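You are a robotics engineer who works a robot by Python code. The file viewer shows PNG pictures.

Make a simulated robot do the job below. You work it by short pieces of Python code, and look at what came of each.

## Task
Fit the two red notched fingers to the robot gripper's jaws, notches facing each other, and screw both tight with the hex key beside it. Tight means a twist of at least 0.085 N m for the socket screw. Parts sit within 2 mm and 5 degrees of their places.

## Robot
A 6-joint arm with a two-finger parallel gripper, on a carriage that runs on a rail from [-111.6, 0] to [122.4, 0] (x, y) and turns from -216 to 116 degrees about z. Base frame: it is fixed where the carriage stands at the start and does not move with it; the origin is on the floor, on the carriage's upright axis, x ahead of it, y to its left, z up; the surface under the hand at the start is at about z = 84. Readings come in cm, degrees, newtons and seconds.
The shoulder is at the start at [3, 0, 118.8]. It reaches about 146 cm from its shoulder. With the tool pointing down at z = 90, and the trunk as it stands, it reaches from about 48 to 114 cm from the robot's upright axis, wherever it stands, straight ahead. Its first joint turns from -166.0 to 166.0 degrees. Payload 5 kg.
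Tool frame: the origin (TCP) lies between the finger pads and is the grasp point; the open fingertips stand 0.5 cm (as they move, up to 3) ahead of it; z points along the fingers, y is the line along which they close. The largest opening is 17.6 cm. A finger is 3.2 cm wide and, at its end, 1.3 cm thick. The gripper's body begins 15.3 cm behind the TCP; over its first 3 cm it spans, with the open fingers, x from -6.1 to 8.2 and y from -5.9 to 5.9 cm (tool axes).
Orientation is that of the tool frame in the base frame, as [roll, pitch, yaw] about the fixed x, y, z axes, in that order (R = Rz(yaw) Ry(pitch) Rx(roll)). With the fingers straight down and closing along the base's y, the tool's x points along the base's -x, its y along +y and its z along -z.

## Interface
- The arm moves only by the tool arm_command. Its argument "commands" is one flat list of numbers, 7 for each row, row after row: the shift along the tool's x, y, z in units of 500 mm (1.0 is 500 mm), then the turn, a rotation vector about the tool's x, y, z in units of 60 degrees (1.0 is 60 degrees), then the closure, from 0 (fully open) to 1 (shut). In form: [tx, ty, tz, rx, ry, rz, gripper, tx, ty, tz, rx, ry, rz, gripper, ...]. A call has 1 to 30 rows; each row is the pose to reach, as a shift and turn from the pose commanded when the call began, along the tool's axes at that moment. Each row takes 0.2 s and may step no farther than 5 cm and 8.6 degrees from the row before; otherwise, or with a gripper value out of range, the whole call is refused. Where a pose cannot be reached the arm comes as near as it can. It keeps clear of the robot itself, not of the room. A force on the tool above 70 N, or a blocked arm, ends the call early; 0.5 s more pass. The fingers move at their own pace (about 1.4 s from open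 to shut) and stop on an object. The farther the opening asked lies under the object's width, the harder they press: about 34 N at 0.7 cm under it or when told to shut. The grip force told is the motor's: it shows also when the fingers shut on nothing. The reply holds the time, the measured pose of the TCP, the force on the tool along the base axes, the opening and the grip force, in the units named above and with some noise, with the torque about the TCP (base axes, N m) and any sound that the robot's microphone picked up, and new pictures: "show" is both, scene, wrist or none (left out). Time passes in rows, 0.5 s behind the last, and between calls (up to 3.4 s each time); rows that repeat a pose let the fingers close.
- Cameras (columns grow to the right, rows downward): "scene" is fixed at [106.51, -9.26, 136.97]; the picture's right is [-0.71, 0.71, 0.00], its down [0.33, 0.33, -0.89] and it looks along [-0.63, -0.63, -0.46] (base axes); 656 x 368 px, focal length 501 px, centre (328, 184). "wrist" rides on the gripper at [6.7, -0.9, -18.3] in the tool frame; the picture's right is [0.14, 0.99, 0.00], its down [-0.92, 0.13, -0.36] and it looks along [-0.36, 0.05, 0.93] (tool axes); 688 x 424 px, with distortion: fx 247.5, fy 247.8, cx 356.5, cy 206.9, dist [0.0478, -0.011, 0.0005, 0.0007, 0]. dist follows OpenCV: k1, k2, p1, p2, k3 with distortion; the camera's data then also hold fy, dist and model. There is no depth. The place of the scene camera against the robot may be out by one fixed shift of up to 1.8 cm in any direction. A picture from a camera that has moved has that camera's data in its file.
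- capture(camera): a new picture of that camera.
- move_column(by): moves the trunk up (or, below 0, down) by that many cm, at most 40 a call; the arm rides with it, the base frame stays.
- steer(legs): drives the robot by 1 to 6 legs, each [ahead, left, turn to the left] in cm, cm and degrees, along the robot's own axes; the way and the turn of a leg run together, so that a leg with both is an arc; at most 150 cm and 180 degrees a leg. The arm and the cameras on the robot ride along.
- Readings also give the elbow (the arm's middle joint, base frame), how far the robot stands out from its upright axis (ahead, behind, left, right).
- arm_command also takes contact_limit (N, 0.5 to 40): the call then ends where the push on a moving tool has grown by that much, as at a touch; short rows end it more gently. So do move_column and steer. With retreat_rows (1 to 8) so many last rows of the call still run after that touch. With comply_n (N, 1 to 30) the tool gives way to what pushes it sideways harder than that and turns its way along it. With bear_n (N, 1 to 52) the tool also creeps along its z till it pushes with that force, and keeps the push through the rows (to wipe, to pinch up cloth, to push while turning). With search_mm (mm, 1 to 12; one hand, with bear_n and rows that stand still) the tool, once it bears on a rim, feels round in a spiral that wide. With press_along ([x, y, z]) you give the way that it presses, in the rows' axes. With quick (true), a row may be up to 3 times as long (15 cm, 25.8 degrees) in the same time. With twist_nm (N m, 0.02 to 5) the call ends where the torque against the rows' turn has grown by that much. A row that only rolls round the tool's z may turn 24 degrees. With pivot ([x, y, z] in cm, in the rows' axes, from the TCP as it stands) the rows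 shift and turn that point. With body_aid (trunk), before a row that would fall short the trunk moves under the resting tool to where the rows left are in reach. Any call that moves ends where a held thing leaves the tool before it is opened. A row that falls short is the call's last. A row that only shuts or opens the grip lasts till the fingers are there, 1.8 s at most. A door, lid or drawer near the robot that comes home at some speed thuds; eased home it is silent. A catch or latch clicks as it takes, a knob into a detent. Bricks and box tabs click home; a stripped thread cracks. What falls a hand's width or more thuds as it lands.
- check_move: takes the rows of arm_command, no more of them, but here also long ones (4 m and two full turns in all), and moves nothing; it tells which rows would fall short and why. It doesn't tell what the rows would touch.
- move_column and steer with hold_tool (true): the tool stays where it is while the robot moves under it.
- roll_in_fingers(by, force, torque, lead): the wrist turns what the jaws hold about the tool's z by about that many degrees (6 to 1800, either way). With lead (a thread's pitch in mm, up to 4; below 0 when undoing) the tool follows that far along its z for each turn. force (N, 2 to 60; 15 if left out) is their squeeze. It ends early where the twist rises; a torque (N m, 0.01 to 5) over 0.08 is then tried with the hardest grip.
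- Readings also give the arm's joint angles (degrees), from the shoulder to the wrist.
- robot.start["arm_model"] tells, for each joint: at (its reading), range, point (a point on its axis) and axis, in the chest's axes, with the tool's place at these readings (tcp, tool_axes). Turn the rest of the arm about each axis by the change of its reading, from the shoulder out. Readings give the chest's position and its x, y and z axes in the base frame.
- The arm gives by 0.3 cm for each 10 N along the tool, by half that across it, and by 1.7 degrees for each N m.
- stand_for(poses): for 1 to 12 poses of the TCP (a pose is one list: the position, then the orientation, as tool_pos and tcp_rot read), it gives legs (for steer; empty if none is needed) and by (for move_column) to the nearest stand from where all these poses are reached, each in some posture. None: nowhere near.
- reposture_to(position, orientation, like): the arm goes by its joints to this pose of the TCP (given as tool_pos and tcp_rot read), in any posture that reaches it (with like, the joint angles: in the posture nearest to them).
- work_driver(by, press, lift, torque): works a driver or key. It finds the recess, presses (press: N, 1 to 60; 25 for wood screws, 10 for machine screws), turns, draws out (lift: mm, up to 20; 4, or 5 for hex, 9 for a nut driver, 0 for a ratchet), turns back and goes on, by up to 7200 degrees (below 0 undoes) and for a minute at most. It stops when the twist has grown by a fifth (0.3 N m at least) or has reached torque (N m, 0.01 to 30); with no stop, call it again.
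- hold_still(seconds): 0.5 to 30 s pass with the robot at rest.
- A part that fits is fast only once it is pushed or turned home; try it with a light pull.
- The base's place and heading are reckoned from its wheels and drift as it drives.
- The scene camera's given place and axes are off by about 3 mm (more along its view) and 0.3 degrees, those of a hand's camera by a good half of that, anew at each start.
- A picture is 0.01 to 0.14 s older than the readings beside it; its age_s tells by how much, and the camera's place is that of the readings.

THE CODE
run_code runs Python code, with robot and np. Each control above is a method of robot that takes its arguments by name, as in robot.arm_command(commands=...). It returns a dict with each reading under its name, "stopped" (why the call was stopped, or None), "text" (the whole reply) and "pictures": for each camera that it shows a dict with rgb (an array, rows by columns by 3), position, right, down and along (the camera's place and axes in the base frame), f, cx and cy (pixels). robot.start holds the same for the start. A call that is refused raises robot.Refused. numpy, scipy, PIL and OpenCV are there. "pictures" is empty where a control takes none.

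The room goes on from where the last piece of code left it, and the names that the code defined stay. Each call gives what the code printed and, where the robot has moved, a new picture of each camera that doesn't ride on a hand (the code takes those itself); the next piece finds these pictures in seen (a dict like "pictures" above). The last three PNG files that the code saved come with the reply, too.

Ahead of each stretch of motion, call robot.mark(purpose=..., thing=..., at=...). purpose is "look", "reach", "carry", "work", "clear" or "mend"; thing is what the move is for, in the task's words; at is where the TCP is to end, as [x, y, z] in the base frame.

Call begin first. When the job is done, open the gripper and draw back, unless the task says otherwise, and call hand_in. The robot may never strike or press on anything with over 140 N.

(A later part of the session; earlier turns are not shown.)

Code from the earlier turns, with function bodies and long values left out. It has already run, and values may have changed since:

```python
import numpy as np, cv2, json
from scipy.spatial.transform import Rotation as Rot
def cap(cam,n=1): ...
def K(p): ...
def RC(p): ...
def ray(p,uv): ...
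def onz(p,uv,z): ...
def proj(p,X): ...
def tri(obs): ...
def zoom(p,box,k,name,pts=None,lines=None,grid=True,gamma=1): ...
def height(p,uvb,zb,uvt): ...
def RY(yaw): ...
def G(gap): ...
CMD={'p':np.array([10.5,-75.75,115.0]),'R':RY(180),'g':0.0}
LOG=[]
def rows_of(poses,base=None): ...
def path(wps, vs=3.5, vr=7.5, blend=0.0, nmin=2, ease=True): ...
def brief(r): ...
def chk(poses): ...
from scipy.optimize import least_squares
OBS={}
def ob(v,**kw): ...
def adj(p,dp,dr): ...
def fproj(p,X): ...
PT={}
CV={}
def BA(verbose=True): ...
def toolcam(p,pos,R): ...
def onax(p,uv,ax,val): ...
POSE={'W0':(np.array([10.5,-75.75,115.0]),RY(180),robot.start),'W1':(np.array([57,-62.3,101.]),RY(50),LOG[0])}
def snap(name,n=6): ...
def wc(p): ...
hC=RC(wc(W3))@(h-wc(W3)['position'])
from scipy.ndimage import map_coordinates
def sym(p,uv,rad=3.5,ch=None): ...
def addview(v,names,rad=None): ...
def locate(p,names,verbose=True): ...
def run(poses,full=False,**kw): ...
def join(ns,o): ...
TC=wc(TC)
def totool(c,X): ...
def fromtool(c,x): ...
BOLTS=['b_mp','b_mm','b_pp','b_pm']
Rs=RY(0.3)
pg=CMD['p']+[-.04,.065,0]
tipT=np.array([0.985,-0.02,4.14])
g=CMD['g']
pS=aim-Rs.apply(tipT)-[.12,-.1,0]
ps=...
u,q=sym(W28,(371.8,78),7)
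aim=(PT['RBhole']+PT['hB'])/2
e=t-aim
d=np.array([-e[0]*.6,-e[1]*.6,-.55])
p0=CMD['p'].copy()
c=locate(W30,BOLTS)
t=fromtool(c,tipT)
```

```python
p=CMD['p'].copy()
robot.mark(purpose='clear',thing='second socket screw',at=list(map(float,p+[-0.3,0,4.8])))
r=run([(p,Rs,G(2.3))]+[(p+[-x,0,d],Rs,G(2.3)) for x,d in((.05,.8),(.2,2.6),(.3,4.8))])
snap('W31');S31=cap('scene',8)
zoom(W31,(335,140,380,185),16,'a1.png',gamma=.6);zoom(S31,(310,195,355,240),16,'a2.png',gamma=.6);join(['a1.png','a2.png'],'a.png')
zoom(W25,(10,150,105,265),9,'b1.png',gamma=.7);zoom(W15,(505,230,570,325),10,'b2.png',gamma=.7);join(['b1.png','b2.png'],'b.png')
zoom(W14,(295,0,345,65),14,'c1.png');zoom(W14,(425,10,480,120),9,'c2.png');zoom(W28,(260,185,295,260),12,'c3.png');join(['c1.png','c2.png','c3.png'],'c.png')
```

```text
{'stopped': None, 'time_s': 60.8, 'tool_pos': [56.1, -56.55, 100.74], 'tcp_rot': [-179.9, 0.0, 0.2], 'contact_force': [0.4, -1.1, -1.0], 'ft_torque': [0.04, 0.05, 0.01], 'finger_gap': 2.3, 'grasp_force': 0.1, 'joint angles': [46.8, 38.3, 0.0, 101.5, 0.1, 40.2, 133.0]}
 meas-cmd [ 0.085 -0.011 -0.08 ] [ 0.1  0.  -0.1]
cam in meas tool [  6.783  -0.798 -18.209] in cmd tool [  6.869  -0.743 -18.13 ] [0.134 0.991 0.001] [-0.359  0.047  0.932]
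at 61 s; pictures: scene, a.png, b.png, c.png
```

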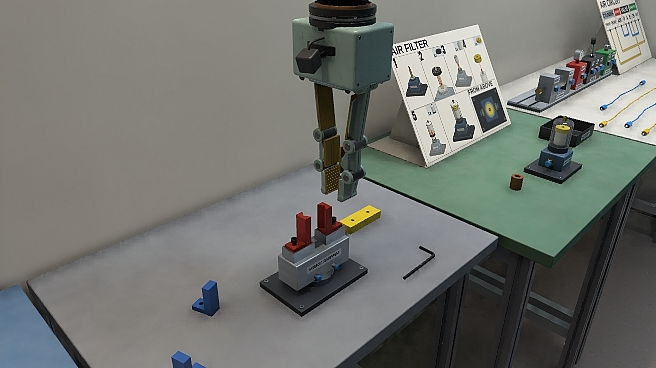

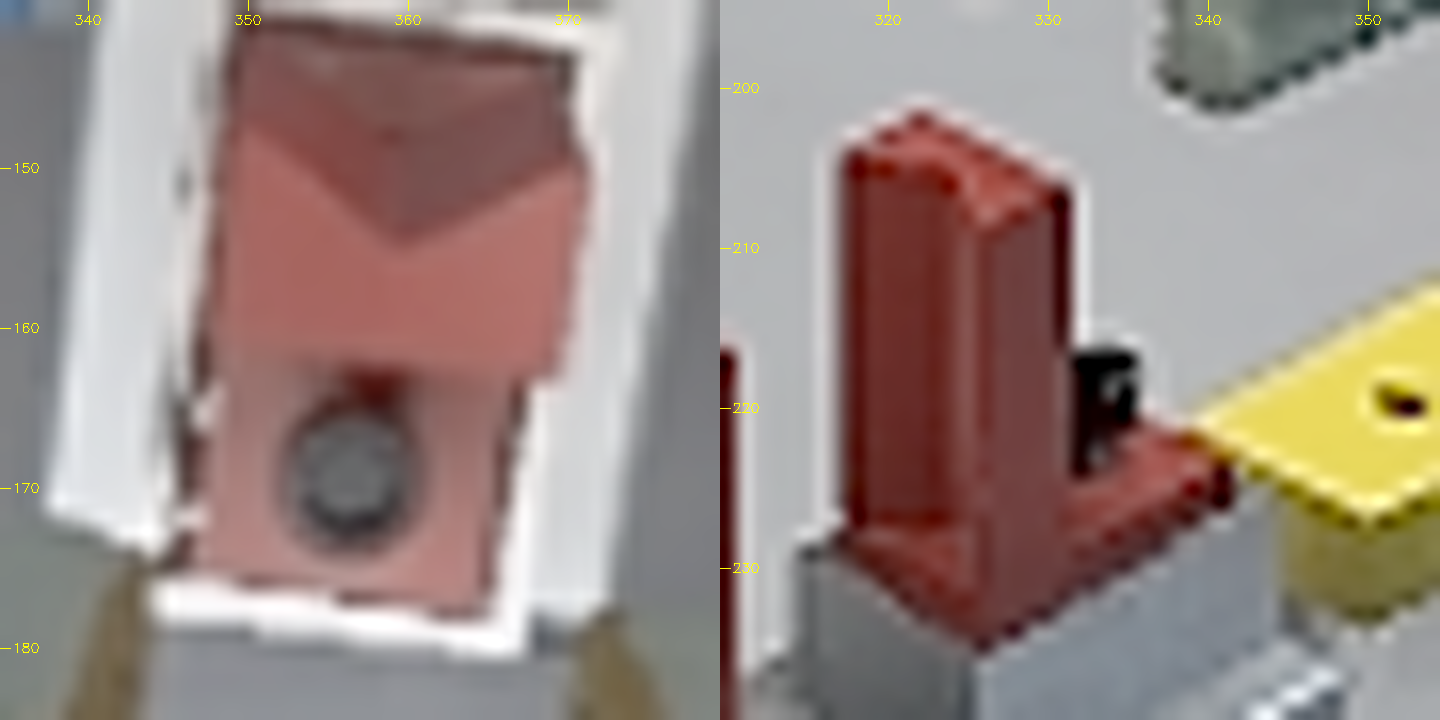

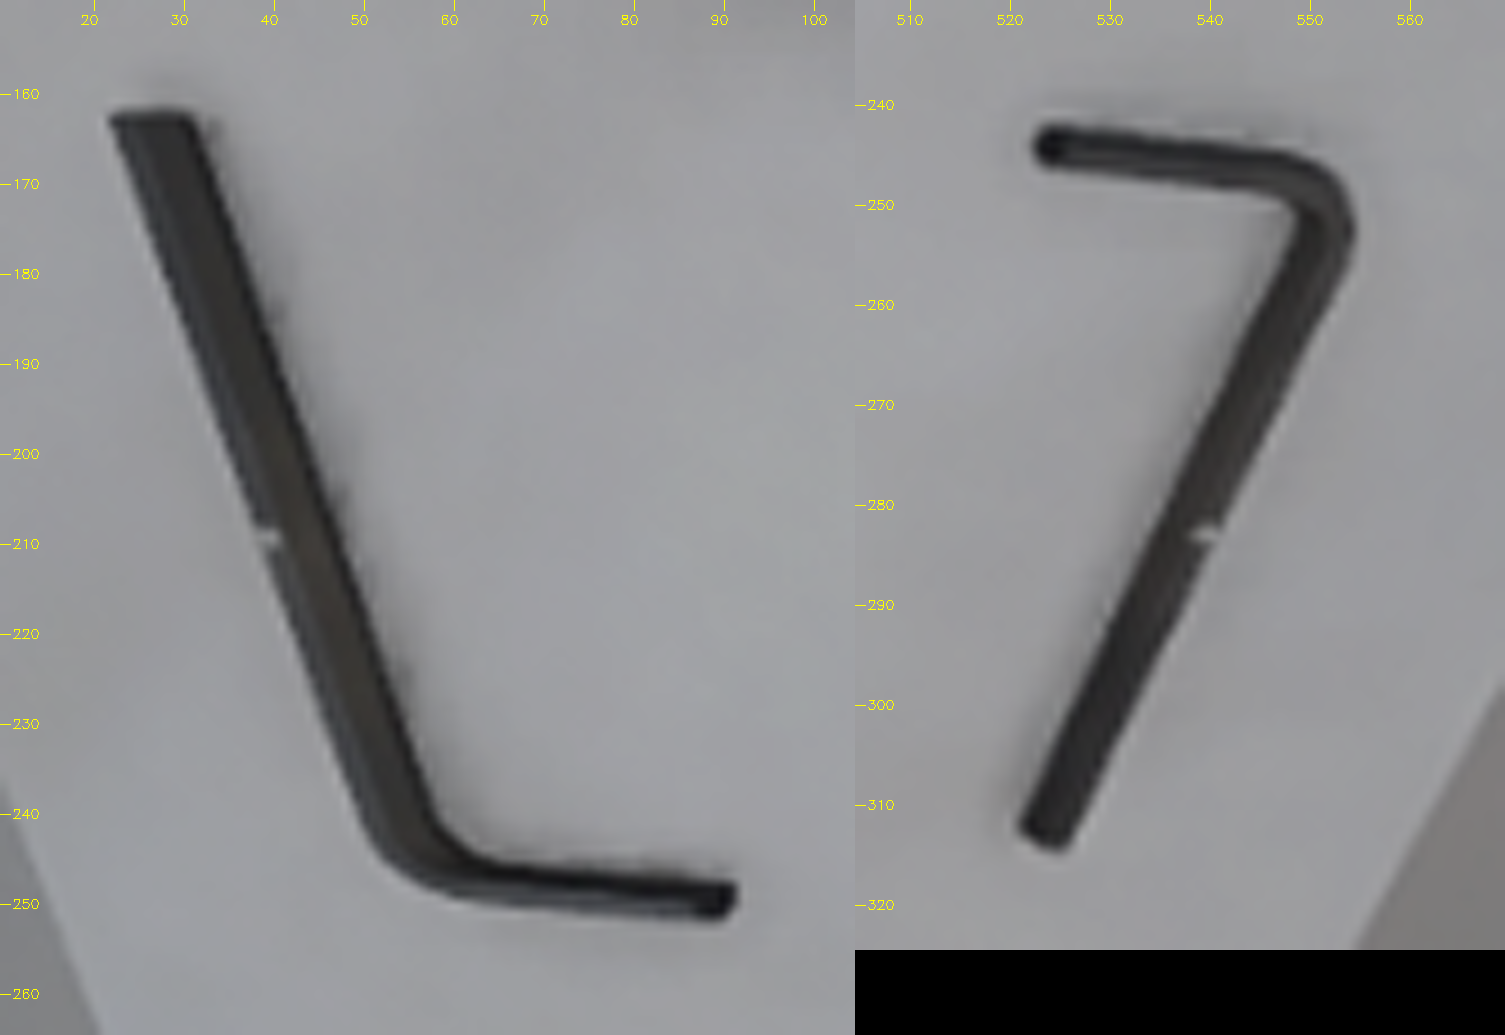

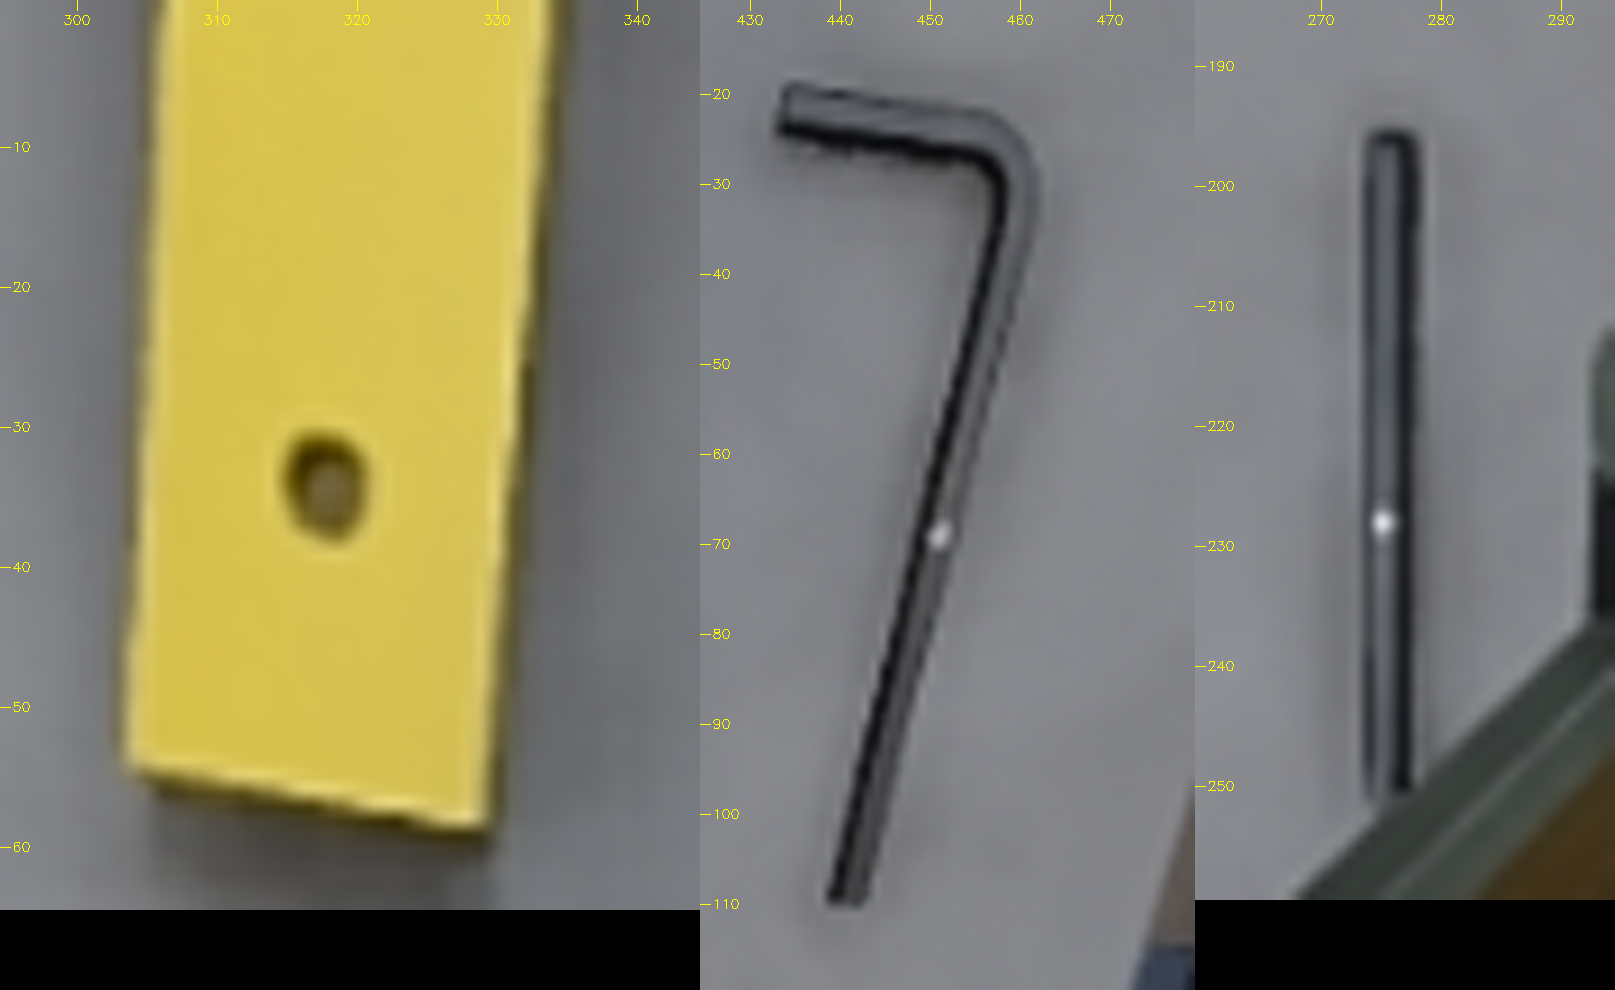

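```python
addview('W31',BOLTS);ob('W31',SB=(356.6,169.9));ob('S',SB=(332.8,217.3))
ob('W25',keytip=(26.2,162.3),keyshort=(89.2,249.7));ob('W15',keytip=(523.4,313.2),keyshort=(524,244));ob('W14',keytip=(440.7,110),keyshort=(433.6,21.7));ob('W28',keytip=(276,195.6));ob('W11',keytip=(447.6,112),keyshort=(441.2,15.3))
for v,u in{'W25':(39,209.4),'W15':(539.7,283),'W14':(451,69),'W28':(275.2,228),'W11':(459.6,67.3),'W1':(217.5,100.9)}.items(): ob(v,keydot=u)
BA(['SA','SB','keytip','keyshort','keydot','yh1','yh2','s2foot','R2heel'])
for v,u in(('W14',(457.6,40)),('W11',(466.8,40)),('W1',(202,114.3)),('W25',(50.5,230)),('W15',(549,260))): print(v,onz(CV[v],u,PT['keytip'][2]))
AM=robot.start['arm_model'];CH=np.array([0,0,118.75]);JI=[0,1,3,4,5,6]
def fk(q):
    p=np.array(AM['tcp']);R=Rot.from_matrix(np.array(AM['tool_axes']).T)
    for j,a in list(zip(JI,q))[::-1]:
        ax=np.array(AM['axis'][j]);T=Rot.from_rotvec(ax/np.linalg.norm(ax)*np.radians(a-AM['at'][j]));o=np.array(AM['point'][j])
        p=T.apply(p-o)+o;R=T*R
    return p+CH,R
def ik(p,R,q0):
    def f(q):
        a,b=fk(q);return np.r_[a-p,30*(b*R.inv()).as_rotvec()]
    return least_squares(f,q0,method='lm').x
def qnow(): return np.array(LOG[-1]['joint angles'])[JI]
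def jpath(ps,q0=None,every=2):
    q=qnow() if q0 is None else q0
    for i,(p,R,g) in enumerate(ps):
        q=ik(np.array(p),R,q)
        if i%every==0 or i==len(ps)-1: print(i,np.round(p,1),np.round(q))
    return q
print(fk(qnow())[0])
TH=42
Rk=Rot.from_euler('y',-TH,degrees=True)*RY(0);corner=np.array([-1.58,0,3.0])
pk=np.array([45.4,-46.4,83.85])-Rk.apply(corner)
sv=dict(CMD)
ps=path([((53,-50,100),Rot.from_euler('y',-22,degrees=True)*RY(0),G(2)),(pk+[0,0,2],Rk,G(1.5))],blend=1);q=jpath(ps)
CMD.update(p=pk,R=Rk)
Ri=Rot.from_euler('z',-25,degrees=True)*Rot.from_euler('y',90,degrees=True)*Rk
pi_=PT['yh1']+[0,0,6.5]-Ri.apply(corner)
ps=path([(pk+[0,0,4],Rk,1),((46,-55,98),RY(-12),1),(pi_,Ri,1)],blend=1);q=jpath(ps,q)
CMD.update(p=pi_,R=Ri)
ps=path([(pi_+[3,-1.5,3],Ri,1),(PT['yh1']+[0,0,13],RY(65),1)],blend=1);q=jpath(ps,q)
CMD.update(sv)
```

```text
b_mp [324.069 169.403] [324.096 169.271] 0.233
b_mm [383.56 177.42] [383.51  177.385] 0.223
b_pp [333.86   57.943] [333.956  57.606] 0.071
b_pm [403.652  68.953] [403.889  68.861] 0.092
cost 53.9247467435119 wrist [ 0.093 -0.102 -0.08  -0.     0.029 -0.015] +- [0.032 0.064 0.147 0.054 0.051 0.052] scene [ 0.098  1.336  0.418 -0.095  0.144 -0.407]
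yh1 [ 40.929 -63.128  85.405] +- [0.035 0.027 0.164] maxres 0.09
yh2 [ 45.328 -63.116  85.394] +- [0.03  0.025 0.163] maxres 0.1
keytip [ 51.012 -46.385  84.031] +- [0.031 0.035 0.166] maxres 0.51
keyshort [ 41.866 -49.866  84.036] +- [0.035 0.037 0.167] maxres 0.51
s2foot [ 54.535 -77.588  83.892] +- [0.048 0.049 0.173] maxres 0.32
R2heel [ 73.652 -76.392  83.86 ] +- [0.046 0.079 0.188] maxres 0.47
SA [ 65.74  -56.558  93.897] +- [0.028 0.027 0.176] maxres 0.1
SB [ 57.384 -56.598  93.876] +- [0.056 0.049 0.189] maxres 0.11
keydot [ 46.299 -46.502  84.339] +- [0.034 0.041 0.169] maxres 0.22
W14 [ 43.22  -46.552  84.031]
W11 [ 43.605 -46.452  84.031]
W1 [ 43.344 -46.534  84.031]
W25 [ 43.824 -46.543  84.031]
W15 [ 43.366 -46.463  84.031]
[ 56.145 -56.523 100.62 ]
0 [ 55.7 -55.8 100.7] [ 47.  37. 104.   3.  37. 130.]
2 [ 53.9 -52.1 100.2] [ 51.  33. 116.  30.  24. 102.]
4 [ 50.8 -49.1  97.2] [ 56.  34. 128.  85.  23.  42.]
6 [ 46.7 -47.3  91.9] [ 63.  41. 136. 112.  36.   5.]
8 [ 44.6 -46.4  89.1] [ 67.  45. 139. 117.  44.  -6.]
0 [ 44.6 -46.4  88.3] [ 67.  46. 139. 118.  44.  -7.]
2 [ 44.8 -47.6  92.1] [ 65.  40. 137. 112.  35.   6.]
4 [ 45.2 -50.5  94.4] [ 59.  35. 129.  82.  19.  48.]
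6 [ 45.7 -53.3  96.7] [ 54.  34. 119.  17.  22. 120.]
8 [ 45.7 -56.1  97.3] [ 51.  38. 108.  -5.  39. 146.]
10 [ 45.1 -58.9  95.8] [ 50.  45.  96. -11.  56. 155.]
12 [ 44.5 -61.7  94.3] [ 50.  54.  83. -15.  74. 159.]
14 [ 44.  -64.1  93. ] [ 50.  62.  71. -18.  90. 162.]
15 [ 43.9 -64.5  92.7] [ 50.  64.  68. -18.  93. 162.]
0 [ 44.7 -64.9  93.5] [ 50.  64.  67. -18.  94. 162.]
2 [ 46.5 -65.8  95.8] [ 49.  63.  65. -19.  95. 157.]
4 [ 45.7 -65.4  96.3] [ 48.  58.  74. -21.  84. 146.]
6 [ 44.9 -65.   96.7] [ 48.  53.  83. -22.  73. 135.]
8 [ 44.  -64.6  97. ] [ 49.  48.  91. -22.  62. 123.]
10 [ 43.1 -64.2  97.4] [ 51.  44.  97. -20.  52. 109.]
12 [ 42.2 -63.8  97.8] [ 54.  40. 102. -15.  43.  92.]
14 [ 41.4 -63.3  98.2] [ 57.  38. 106.  -6.  37.  69.]
16 [ 40.9 -63.1  98.4] [ 59.  37. 108.  -0.  35.  56.]
at 61 s; pictures: none, as the robot has not moved
```

```python
KYAW=0.95
Rk=Rot.from_euler('z',KYAW,degrees=True)*Rot.from_euler('y',-TH,degrees=True)*RY(0)
gp=np.array([45.4,-46.48,83.8]);pk=gp-Rk.apply(corner)
robot.mark(purpose='reach',thing='hex key',at=list(map(float,pk)))
ps=path([((53,-50,100),Rot.from_euler('y',-22,degrees=True)*RY(0),G(2)),(pk+[0,0,3],Rk,G(1.6)),(pk+[0,0,1.5],Rk,G(1.6))],vs=2.0,vr=3.5,blend=1.5)
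print(len(ps));chk(ps)
r=run(ps)
snap('W32');S32=cap('scene',8);zoom(W32,(0,0,688,424),2,'w.png');zoom(W32,(315,130,405,250),9,'a.png',gamma=.7);zoom(S32,(390,225,460,290),14,'b.png',gamma=.7)
```

```text
16
every row is in reach
{'stopped': None, 'time_s': 64.5, 'tool_pos': [44.53, -46.49, 88.63], 'tcp_rot': [-179.9, -42.1, 1.2], 'contact_force': [-0.6, 1.2, -0.2], 'ft_torque': [-0.03, 0.0, -0.04], 'finger_gap': 1.72, 'grasp_force': 0.0, 'joint angles': [67.8, 46.1, 0.0, 138.4, 115.4, 43.9, -6.0]}
 meas-cmd [-0.037  0.004  0.043] [ 0.076 -0.099  0.317]
cam in meas tool [  6.73   -0.903 -18.191] in cmd tool [  6.697  -0.844 -18.263] [0.142 0.99  0.002] [-0.357  0.049  0.933]
at 64 s; pictures: scene, w.png, a.png, b.png
```

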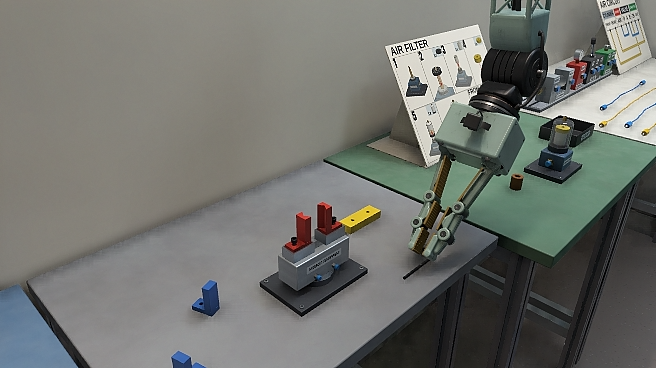

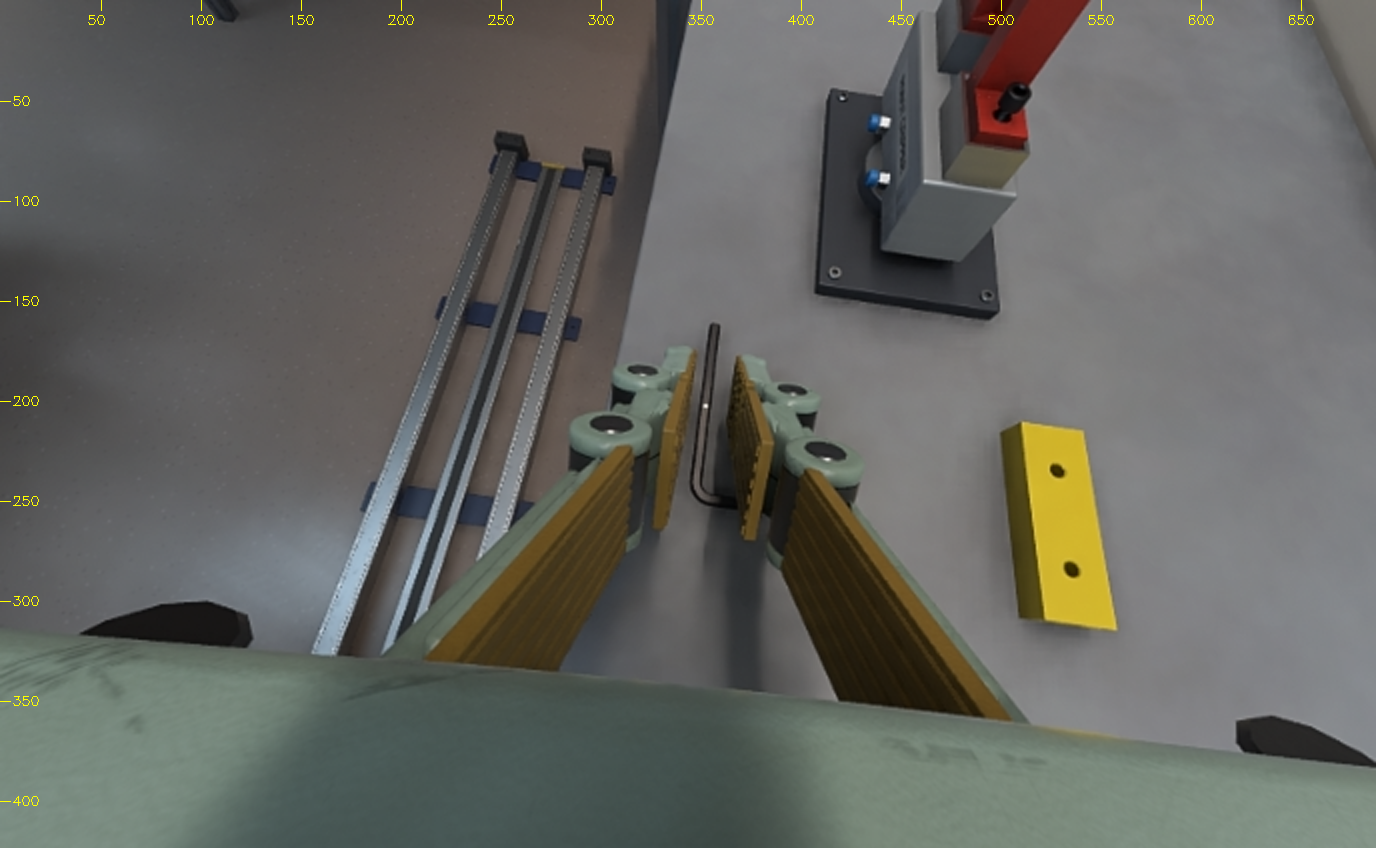

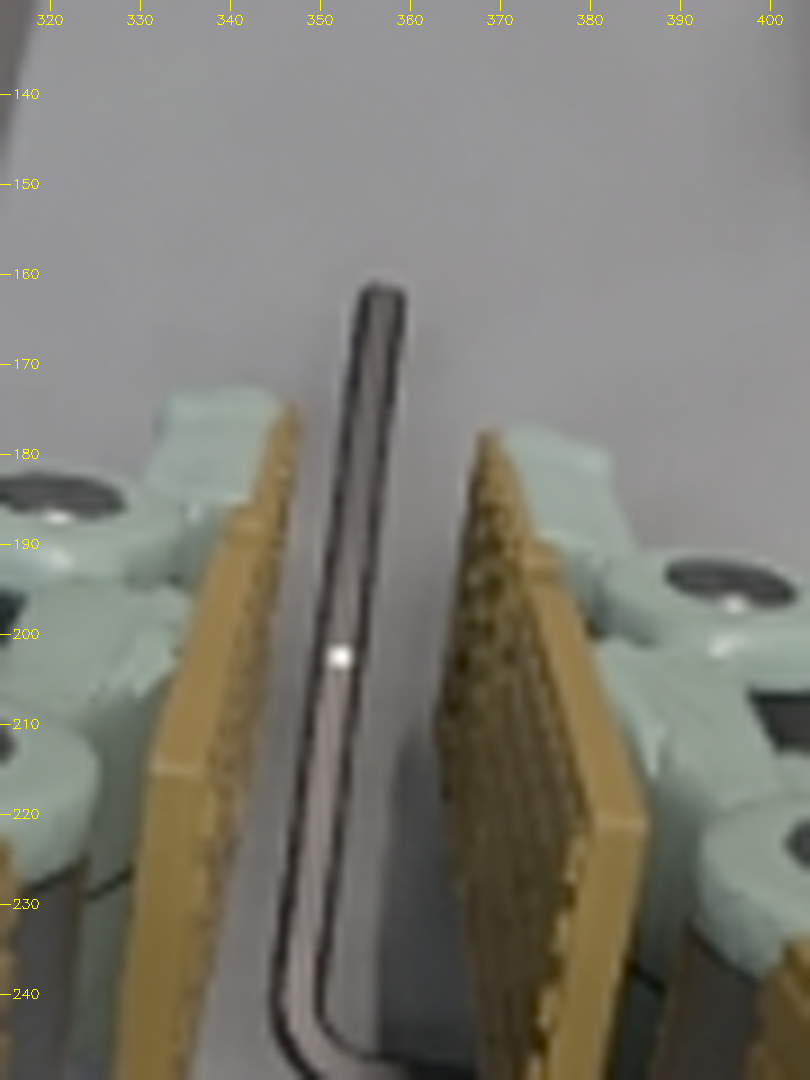

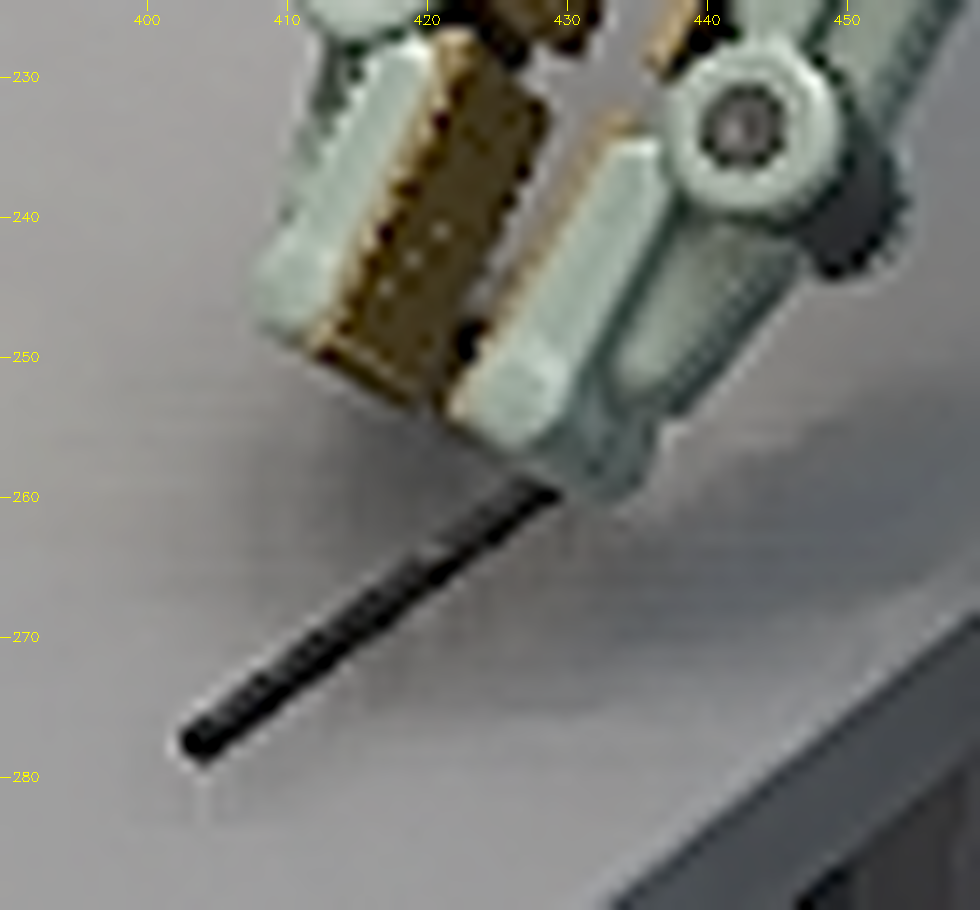

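```python
addview('W32',['b_mp','b_mm','yh1','yh2']);ob('W32',keytip=(357.1,161.8),keydot=(352.3,202.5))
BA(['keytip','keydot','yh1','yh2'])
c=CV['W32'];print(totool(c,PT['keytip']),totool(c,PT['keydot']),totool(c,onz(c,(347.9,235),84.04)))
def holedia(p,c,X,ch=0):
    g=p['rgb'][:,:,ch].astype(float);out=[]
    for t in np.linspace(0,2*np.pi,16,endpoint=False):
        rs=np.linspace(0.1,.7,61);U=fproj(c,X+np.outer(rs,[np.cos(t),np.sin(t),0]));v=map_coordinates(g,[U[:,1],U[:,0]],order=1)
        th=(v[:25].min()+v[-10:].mean())/2;out.append(rs[np.where(v<th)[0][-1]]+.005)
    return 2*np.mean(out)
print('dia',holedia(W32,c,PT['yh1']),holedia(W32,c,PT['yh2']),holedia(W11,CV['W11'],PT['yh2']),holedia(W9,CV['W9'],PT['R2hole']),holedia(W4,CV['W4'],PT['hB']))
ey=totool(c,PT['keydot'])[1]
p0=CMD['p']+Rk.apply([0,ey*.7,0])
r=run([(p0+[0,0,-d],Rk,G(1.25)) for d in(.4,.8,1.1,1.25,1.37,1.49,1.61,1.73,1.85,1.97)],contact_limit=4)
snap('W33');c=locate(W33,['b_mp','b_mm','yh1','yh2']);print('corner',fromtool(c,corner),totool(c,PT['keydot']))
```

```text
b_mp [417.561 136.654] [417.11  135.427] 0.272
b_mm [493.922 148.219] [493.879 146.844] 0.596
yh1 [536.134 285.296] [535.334 284.338] 0.023
yh2 [528.946 235.92 ] [528.183 235.001] 0.031
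cost 56.39784324022328 wrist [ 0.109 -0.054 -0.202 -0.001  0.009 -0.005] +- [0.031 0.038 0.074 0.053 0.049 0.05 ] scene [ 0.054  1.182  0.355 -0.123  0.177 -0.408]
yh1 [ 40.909 -63.117  85.517] +- [0.029 0.025 0.073] maxres 0.17
yh2 [ 45.312 -63.105  85.504] +- [0.026 0.023 0.071] maxres 0.12
keytip [ 51.025 -46.387  84.179] +- [0.03  0.03  0.076] maxres 0.38
keydot [ 46.305 -46.492  84.473] +- [0.031 0.033 0.079] maxres 0.21
[ 1.847 -0.101  7.768] [-1.458 -0.093  4.385] [-4.093 -0.136  2.586]
dia 0.65375 0.665 0.68375 0.7375 0.655
time_s: 66.8
tool_pos: [44.54, -46.55, 87.16]
tcp_rot: [-179.9, -42.1, 1.2]
contact_force: [-0.5, -0.3, 0.1]
ft_torque: [-0.03, -0.02, -0.03]
finger_gap: 1.24
grasp_force: 0.1
joint angles: [67.7, 47.8, 0.0, 138.2, 116.9, 44.6, -8.0]
joints allow a turn about the tool's z of: [180.0, -160.0]
stopped in row 9: the force on the tool changed by as much as was asked; the commanded pose now lies on the row's line, as far along as the tool got
 meas-cmd [-0.026 -0.121  0.   ] [ 0.076 -0.099  0.317]
cam in meas tool [  6.645  -1.103 -18.105] in cmd tool [  6.589  -0.919 -18.14 ] [0.141 0.99  0.   ] [-0.357  0.051  0.933]
skip b_mm [-0.956  0.228] 0.47787831956295096
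loc [ 0.112 -0.024 -0.003 -0.055  0.018 -0.121] res 0.07518902450914311
corner [ 45.337 -46.567  83.857] [-0.448 -0.054  3.193]
at 67 s; pictures: scene
```

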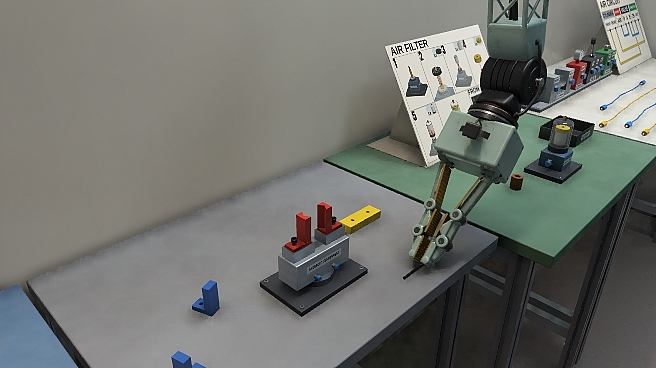

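```python
def upTC():
    global TC
    ts=[toolcam(globals()[v],POSE[v][2]['tool_pos'],Rot.from_euler('xyz',POSE[v][2]['tcp_rot'],degrees=True)) for v in POSE]
    T=dict(ts[0])
    for k in('position','right','down','along'):T[k]=np.mean([t[k] for t in ts],0)
    TC=wc(T);print('TC',TC['position'])
upTC()
print([onax(TC,uv,2,2.9) for uv in[(332,171.7),(383.5,179),(328.7,205),(377.4,211)]],TC['position']+RC(TC).T@hC)
p=CMD['p']+[0,0,-.07]
r=run([(p,Rk,G(1.25)),(p,Rk,1.0),(p,Rk,1.0)])
snap('W34');c=locate(W34,['b_mp','b_mm','yh1','yh2']);print('corner',fromtool(c,corner))
zoom(W34,(325,150,390,260),9,'a.png',gamma=.7)
```

```text
TC [  6.837  -0.841 -18.397]
[array([ 1.596, -2.274,  2.9  ]), array([1.572, 2.3  , 2.9  ]), array([-1.542, -2.257,  2.9  ]), array([-1.511,  2.282,  2.9  ])] [2.016 0.019 4.585]
{'stopped': None, 'time_s': 67.8, 'tool_pos': [44.53, -46.56, 87.11], 'tcp_rot': [-179.9, -42.2, 1.2], 'contact_force': [1.3, -0.5, 2.7], 'ft_torque': [-0.04, -0.03, 0.03], 'finger_gap': 0.63, 'grasp_force': 31.6, 'joint angles': [67.8, 47.9, 0.0, 138.2, 117.0, 44.7, -8.2]}
 meas-cmd [-0.036 -0.131  0.02 ] [ 0.078 -0.199  0.317]
cam in meas tool [  6.832  -1.091 -18.101] in cmd tool [  6.75   -0.897 -18.17 ] [0.141 0.99  0.002] [-0.356  0.049  0.933]
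skip b_mm [-0.959 -1.684] 0.47116303923696473
loc [ 0.124  0.139  0.024 -0.09   0.022 -0.071] res 0.1419800525734587
corner [ 45.45  -46.566  83.764]
at 68 s; pictures: scene, a.png
```

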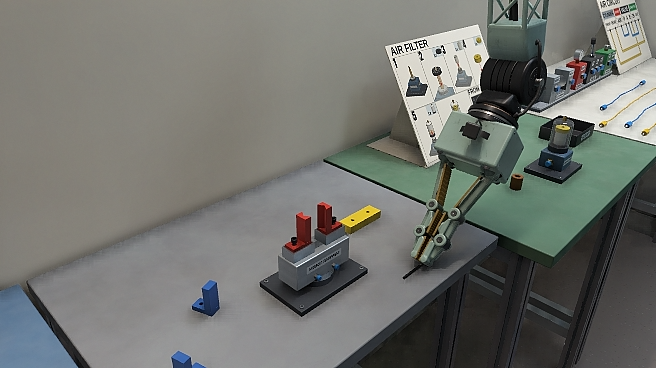

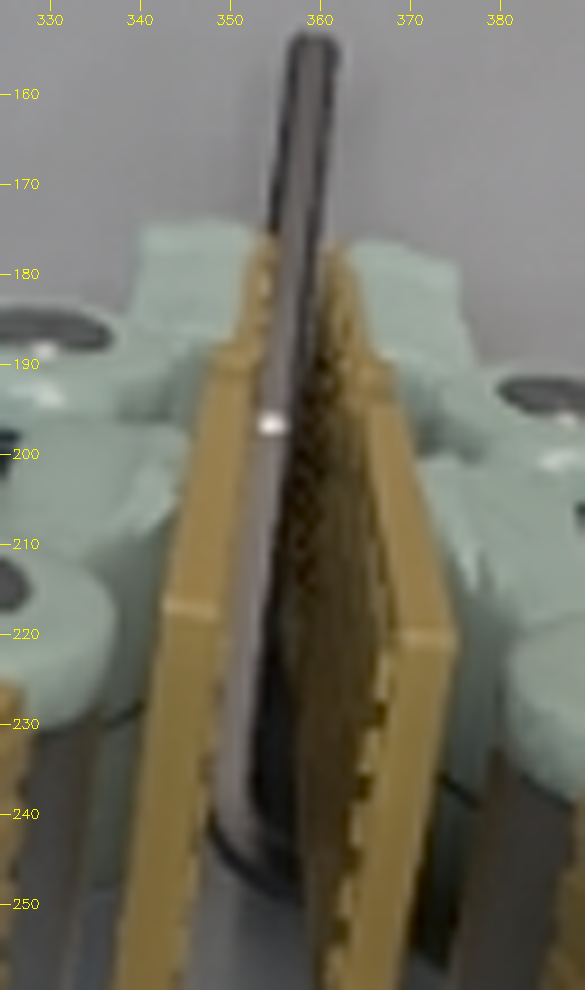

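```python
zk=PT['keytip'][2]
ktip=totool(c,onz(c,(359.4,153.7),zk));kdot=totool(c,onz(c,(354.6,196.7),PT['keydot'][2]));print(ktip,kdot,totool(c,PT['keytip']))
ZT_pick=CMD['p'].copy()
Ri=Rot.from_euler('z',-18,degrees=True)*Rot.from_euler('y',90-TH,degrees=True)*RY(0)
robot.mark(purpose='carry',thing='hex key',at=list(map(float,PT['yh1']+[0,0,-1.5]-Ri.apply(ktip))))
p=CMD['p'].copy()
r=run([(p+[0,0,d],Rk,1.0) for d in(.4,1.2,2.4,3.6)])
snap('W35');S35=cap('scene',8);zoom(W35,(325,145,390,260),9,'a1.png',gamma=.7,pts=[(359.4,153.7),(354.6,196.7)]);zoom(S35,(390,205,460,280),14,'a2.png',gamma=.7);join(['a1.png','a2.png'],'a.png')
```

```text
[ 2.896 -0.002  6.487] [-0.466  0.001  3.052] [ 2.836 -0.06   6.433]
{'stopped': None, 'time_s': 69.1, 'tool_pos': [44.56, -46.41, 90.67], 'tcp_rot': [180.0, -42.0, 1.2], 'contact_force': [-0.5, -0.3, -0.4], 'ft_torque': [0.0, 0.0, -0.01], 'finger_gap': 0.63, 'grasp_force': 32.1, 'joint angles': [67.7, 43.8, 0.0, 138.7, 113.6, 43.0, -3.4]}
 meas-cmd [-0.006  0.019 -0.02 ] [-0.    0.    0.25]
cam in meas tool [  6.639  -0.893 -18.257] in cmd tool [  6.618  -0.88  -18.249] [0.14  0.99  0.002] [-0.358  0.049  0.933]
at 69 s; pictures: scene, a.png
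```

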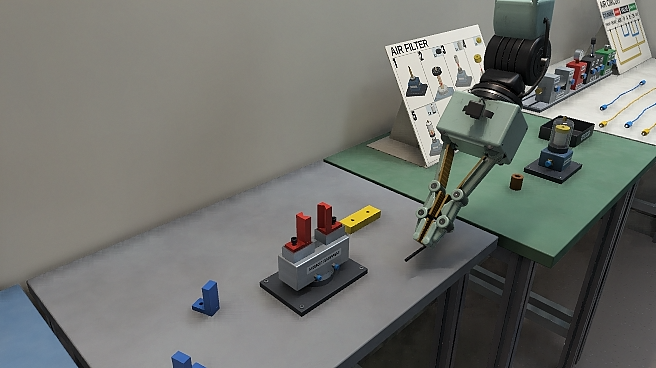

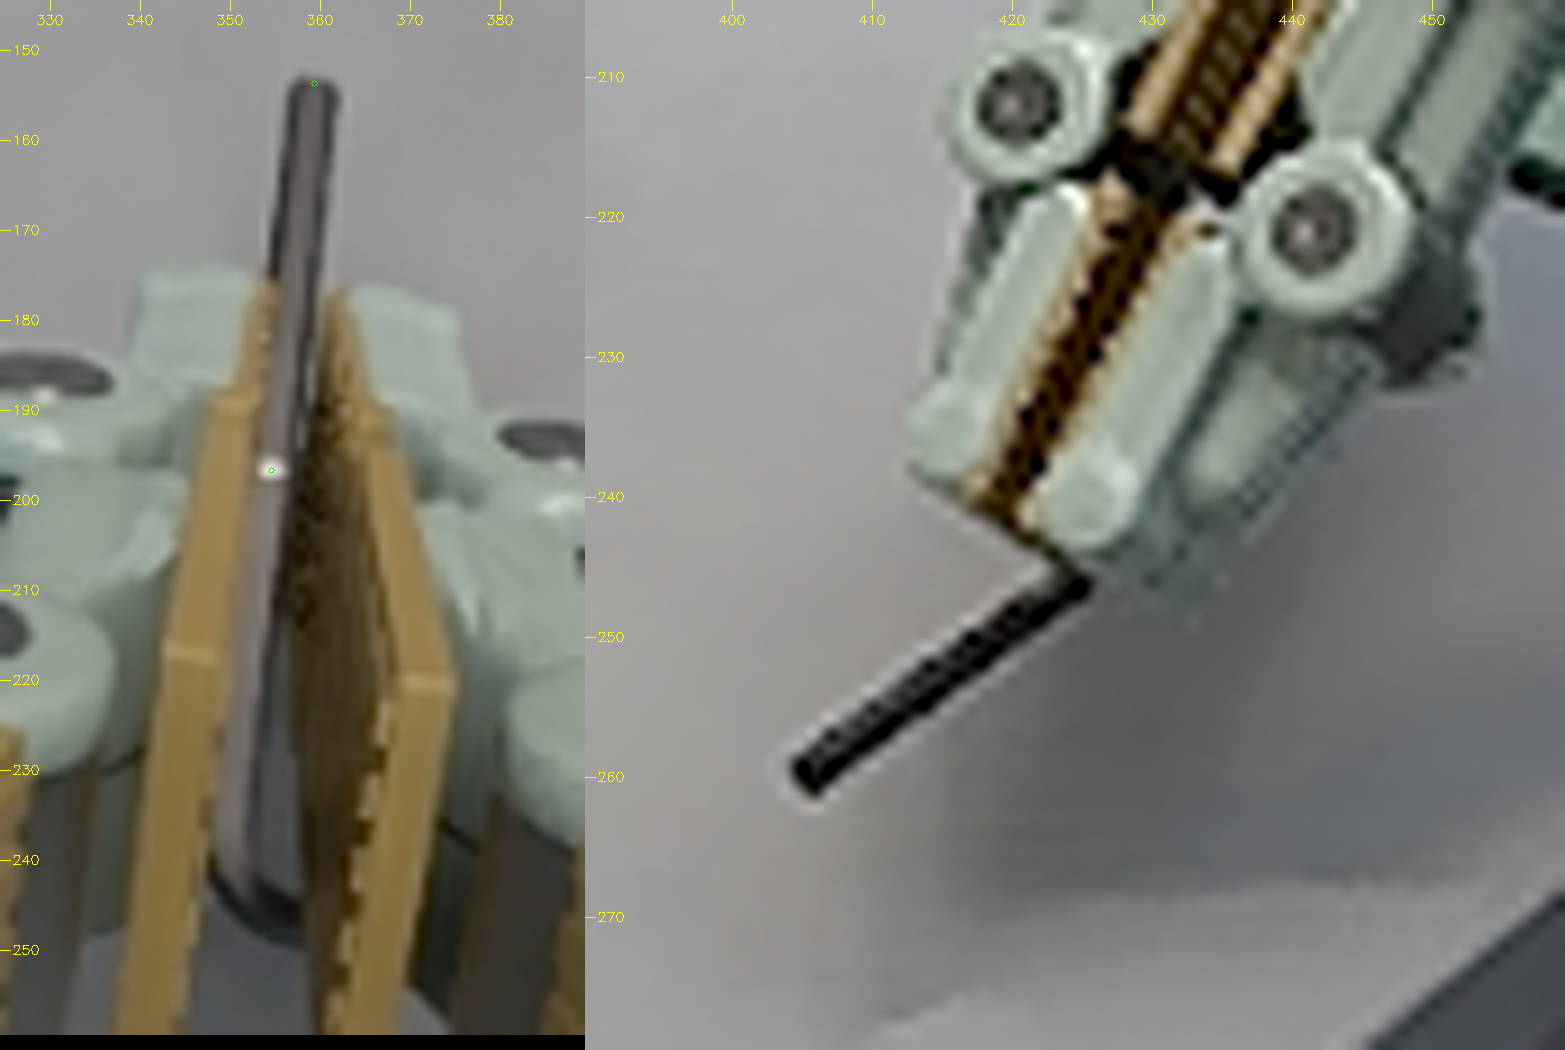

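```python
ktip=np.array([2.87,0,6.46])
BODY=np.array([[x,y,z] for x in np.linspace(-6.1,8.2,7) for y in np.linspace(-5.9,5.9,6) for z in np.linspace(-15.3,-35,9)]+[[11,y,z] for y in(-3.5,2) for z in(-17,-23)]+[[x,y,z] for x in(-2,2) for y in(-4,4) for z in np.linspace(-15,0,6)])
def clear(ps,tip=None):
    lo=np.array([55,-59,80]);hi=np.array([68,-54,97]);o=[]
    for p,R,g in ps:
        B=p+R.apply(BODY);d=np.linalg.norm(np.maximum(0,np.maximum(lo-B,B-hi)),axis=1).min()
        o.append([d,B[:,2].min(),B[:,1].min()]+([] if tip is None else list(p+R.apply(tip))))
    print(np.round(o,1))
pH=PT['yh1']-Ri.apply(ktip)-[.08,-.08,0]
Rm=Rot.from_euler('z',-6,degrees=True)*RY(0)
ps=path([((44,-55.5,98),Rm,1.0),(pH+[0,0,3.0],Ri,1.0),(pH+[0,0,1.4],Ri,1.0)],vs=2.0,vr=4.5,blend=1.5)+[(pH+[0,0,1.1],Ri,1.0)]
print(len(ps));clear(ps,ktip);chk(ps)
```

```text
25
[[  9.5  89.6 -53.   50.9 -46.6  87.9]
 [  9.3  90.2 -53.5  50.7 -47.3  88.1]
 [  9.1  91.1 -54.4  50.4 -48.3  88.4]
 [  9.   91.9 -55.3  50.  -49.3  88.7]
 [  9.   92.8 -56.3  49.6 -50.3  89. ]
 [  9.   93.7 -57.3  49.2 -51.2  89.4]
 [  9.1  94.6 -58.3  48.8 -52.2  89.8]
 [  9.2  95.5 -59.3  48.3 -53.2  90.2]
 [  9.3  96.4 -60.3  47.8 -54.1  90.6]
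 [  9.1  97.1 -61.4  47.3 -55.   91. ]
 [  8.9  97.6 -62.5  46.8 -55.9  91.1]
 [  8.7  97.4 -63.9  46.2 -56.6  91. ]
 [  8.6  97.  -65.4  45.7 -57.3  90.6]
 [  8.3  96.6 -66.9  45.2 -58.   90.2]
 [  8.   96.2 -68.4  44.6 -58.6  89.9]
 [  7.7  95.8 -69.9  44.1 -59.2  89.6]
 [  7.2  95.4 -71.4  43.5 -59.9  89.3]
 [  6.6  95.  -72.9  43.  -60.5  89.1]
 [  6.1  94.6 -74.4  42.5 -61.1  88.9]
 [  5.6  94.2 -76.   41.9 -61.7  88.7]
 [  5.   93.8 -77.4  41.4 -62.3  88.5]
 [  4.7  93.2 -78.8  40.9 -62.8  88.2]
 [  4.7  92.5 -79.3  40.8 -63.   87.6]
 [  4.5  91.9 -79.3  40.8 -63.   86.9]
 [  4.5  91.6 -79.3  40.8 -63.   86.6]]
every row is in reach
at 69 s; pictures: scene
```

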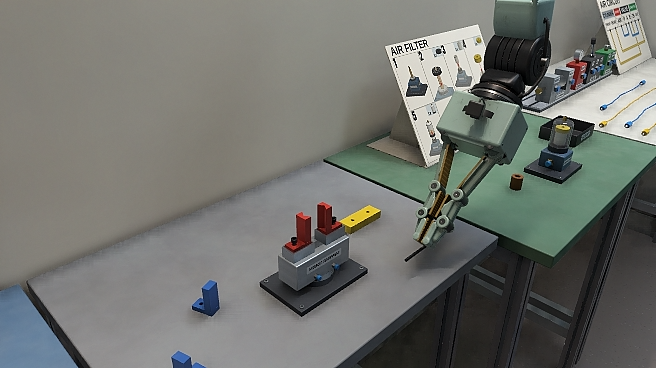

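```python
r=run(ps)
snap('W36');S36=cap('scene',8);zoom(W36,(0,0,688,424),2,'w.png')
zoom(W36,(330,120,390,205),12,'a1.png',gamma=.8,pts=[(359.4,153.7),(354.6,196.7)]);zoom(S36,(335,150,395,225),14,'a2.png',gamma=.8);join(['a1.png','a2.png'],'a.png')
```

```text
{'stopped': None, 'time_s': 74.6, 'tool_pos': [43.48, -63.94, 93.04], 'tcp_rot': [179.9, 48.2, -17.8], 'contact_force': [0.2, -0.5, -0.2], 'ft_torque': [0.03, 0.04, -0.02], 'finger_gap': 0.63, 'grasp_force': 31.2, 'joint angles': [48.1, 62.1, 0.0, 72.7, -22.1, 89.2, 159.0]}
 meas-cmd [-0.088 -0.013 -0.032] [-0.002  0.211  0.274]
cam in meas tool [  6.73  -0.87 -18.42] in cmd tool [  6.763  -0.926 -18.312] [ 0.14   0.99  -0.003] [-0.36   0.053  0.931]
at 75 s; pictures: scene, w.png, a.png
```

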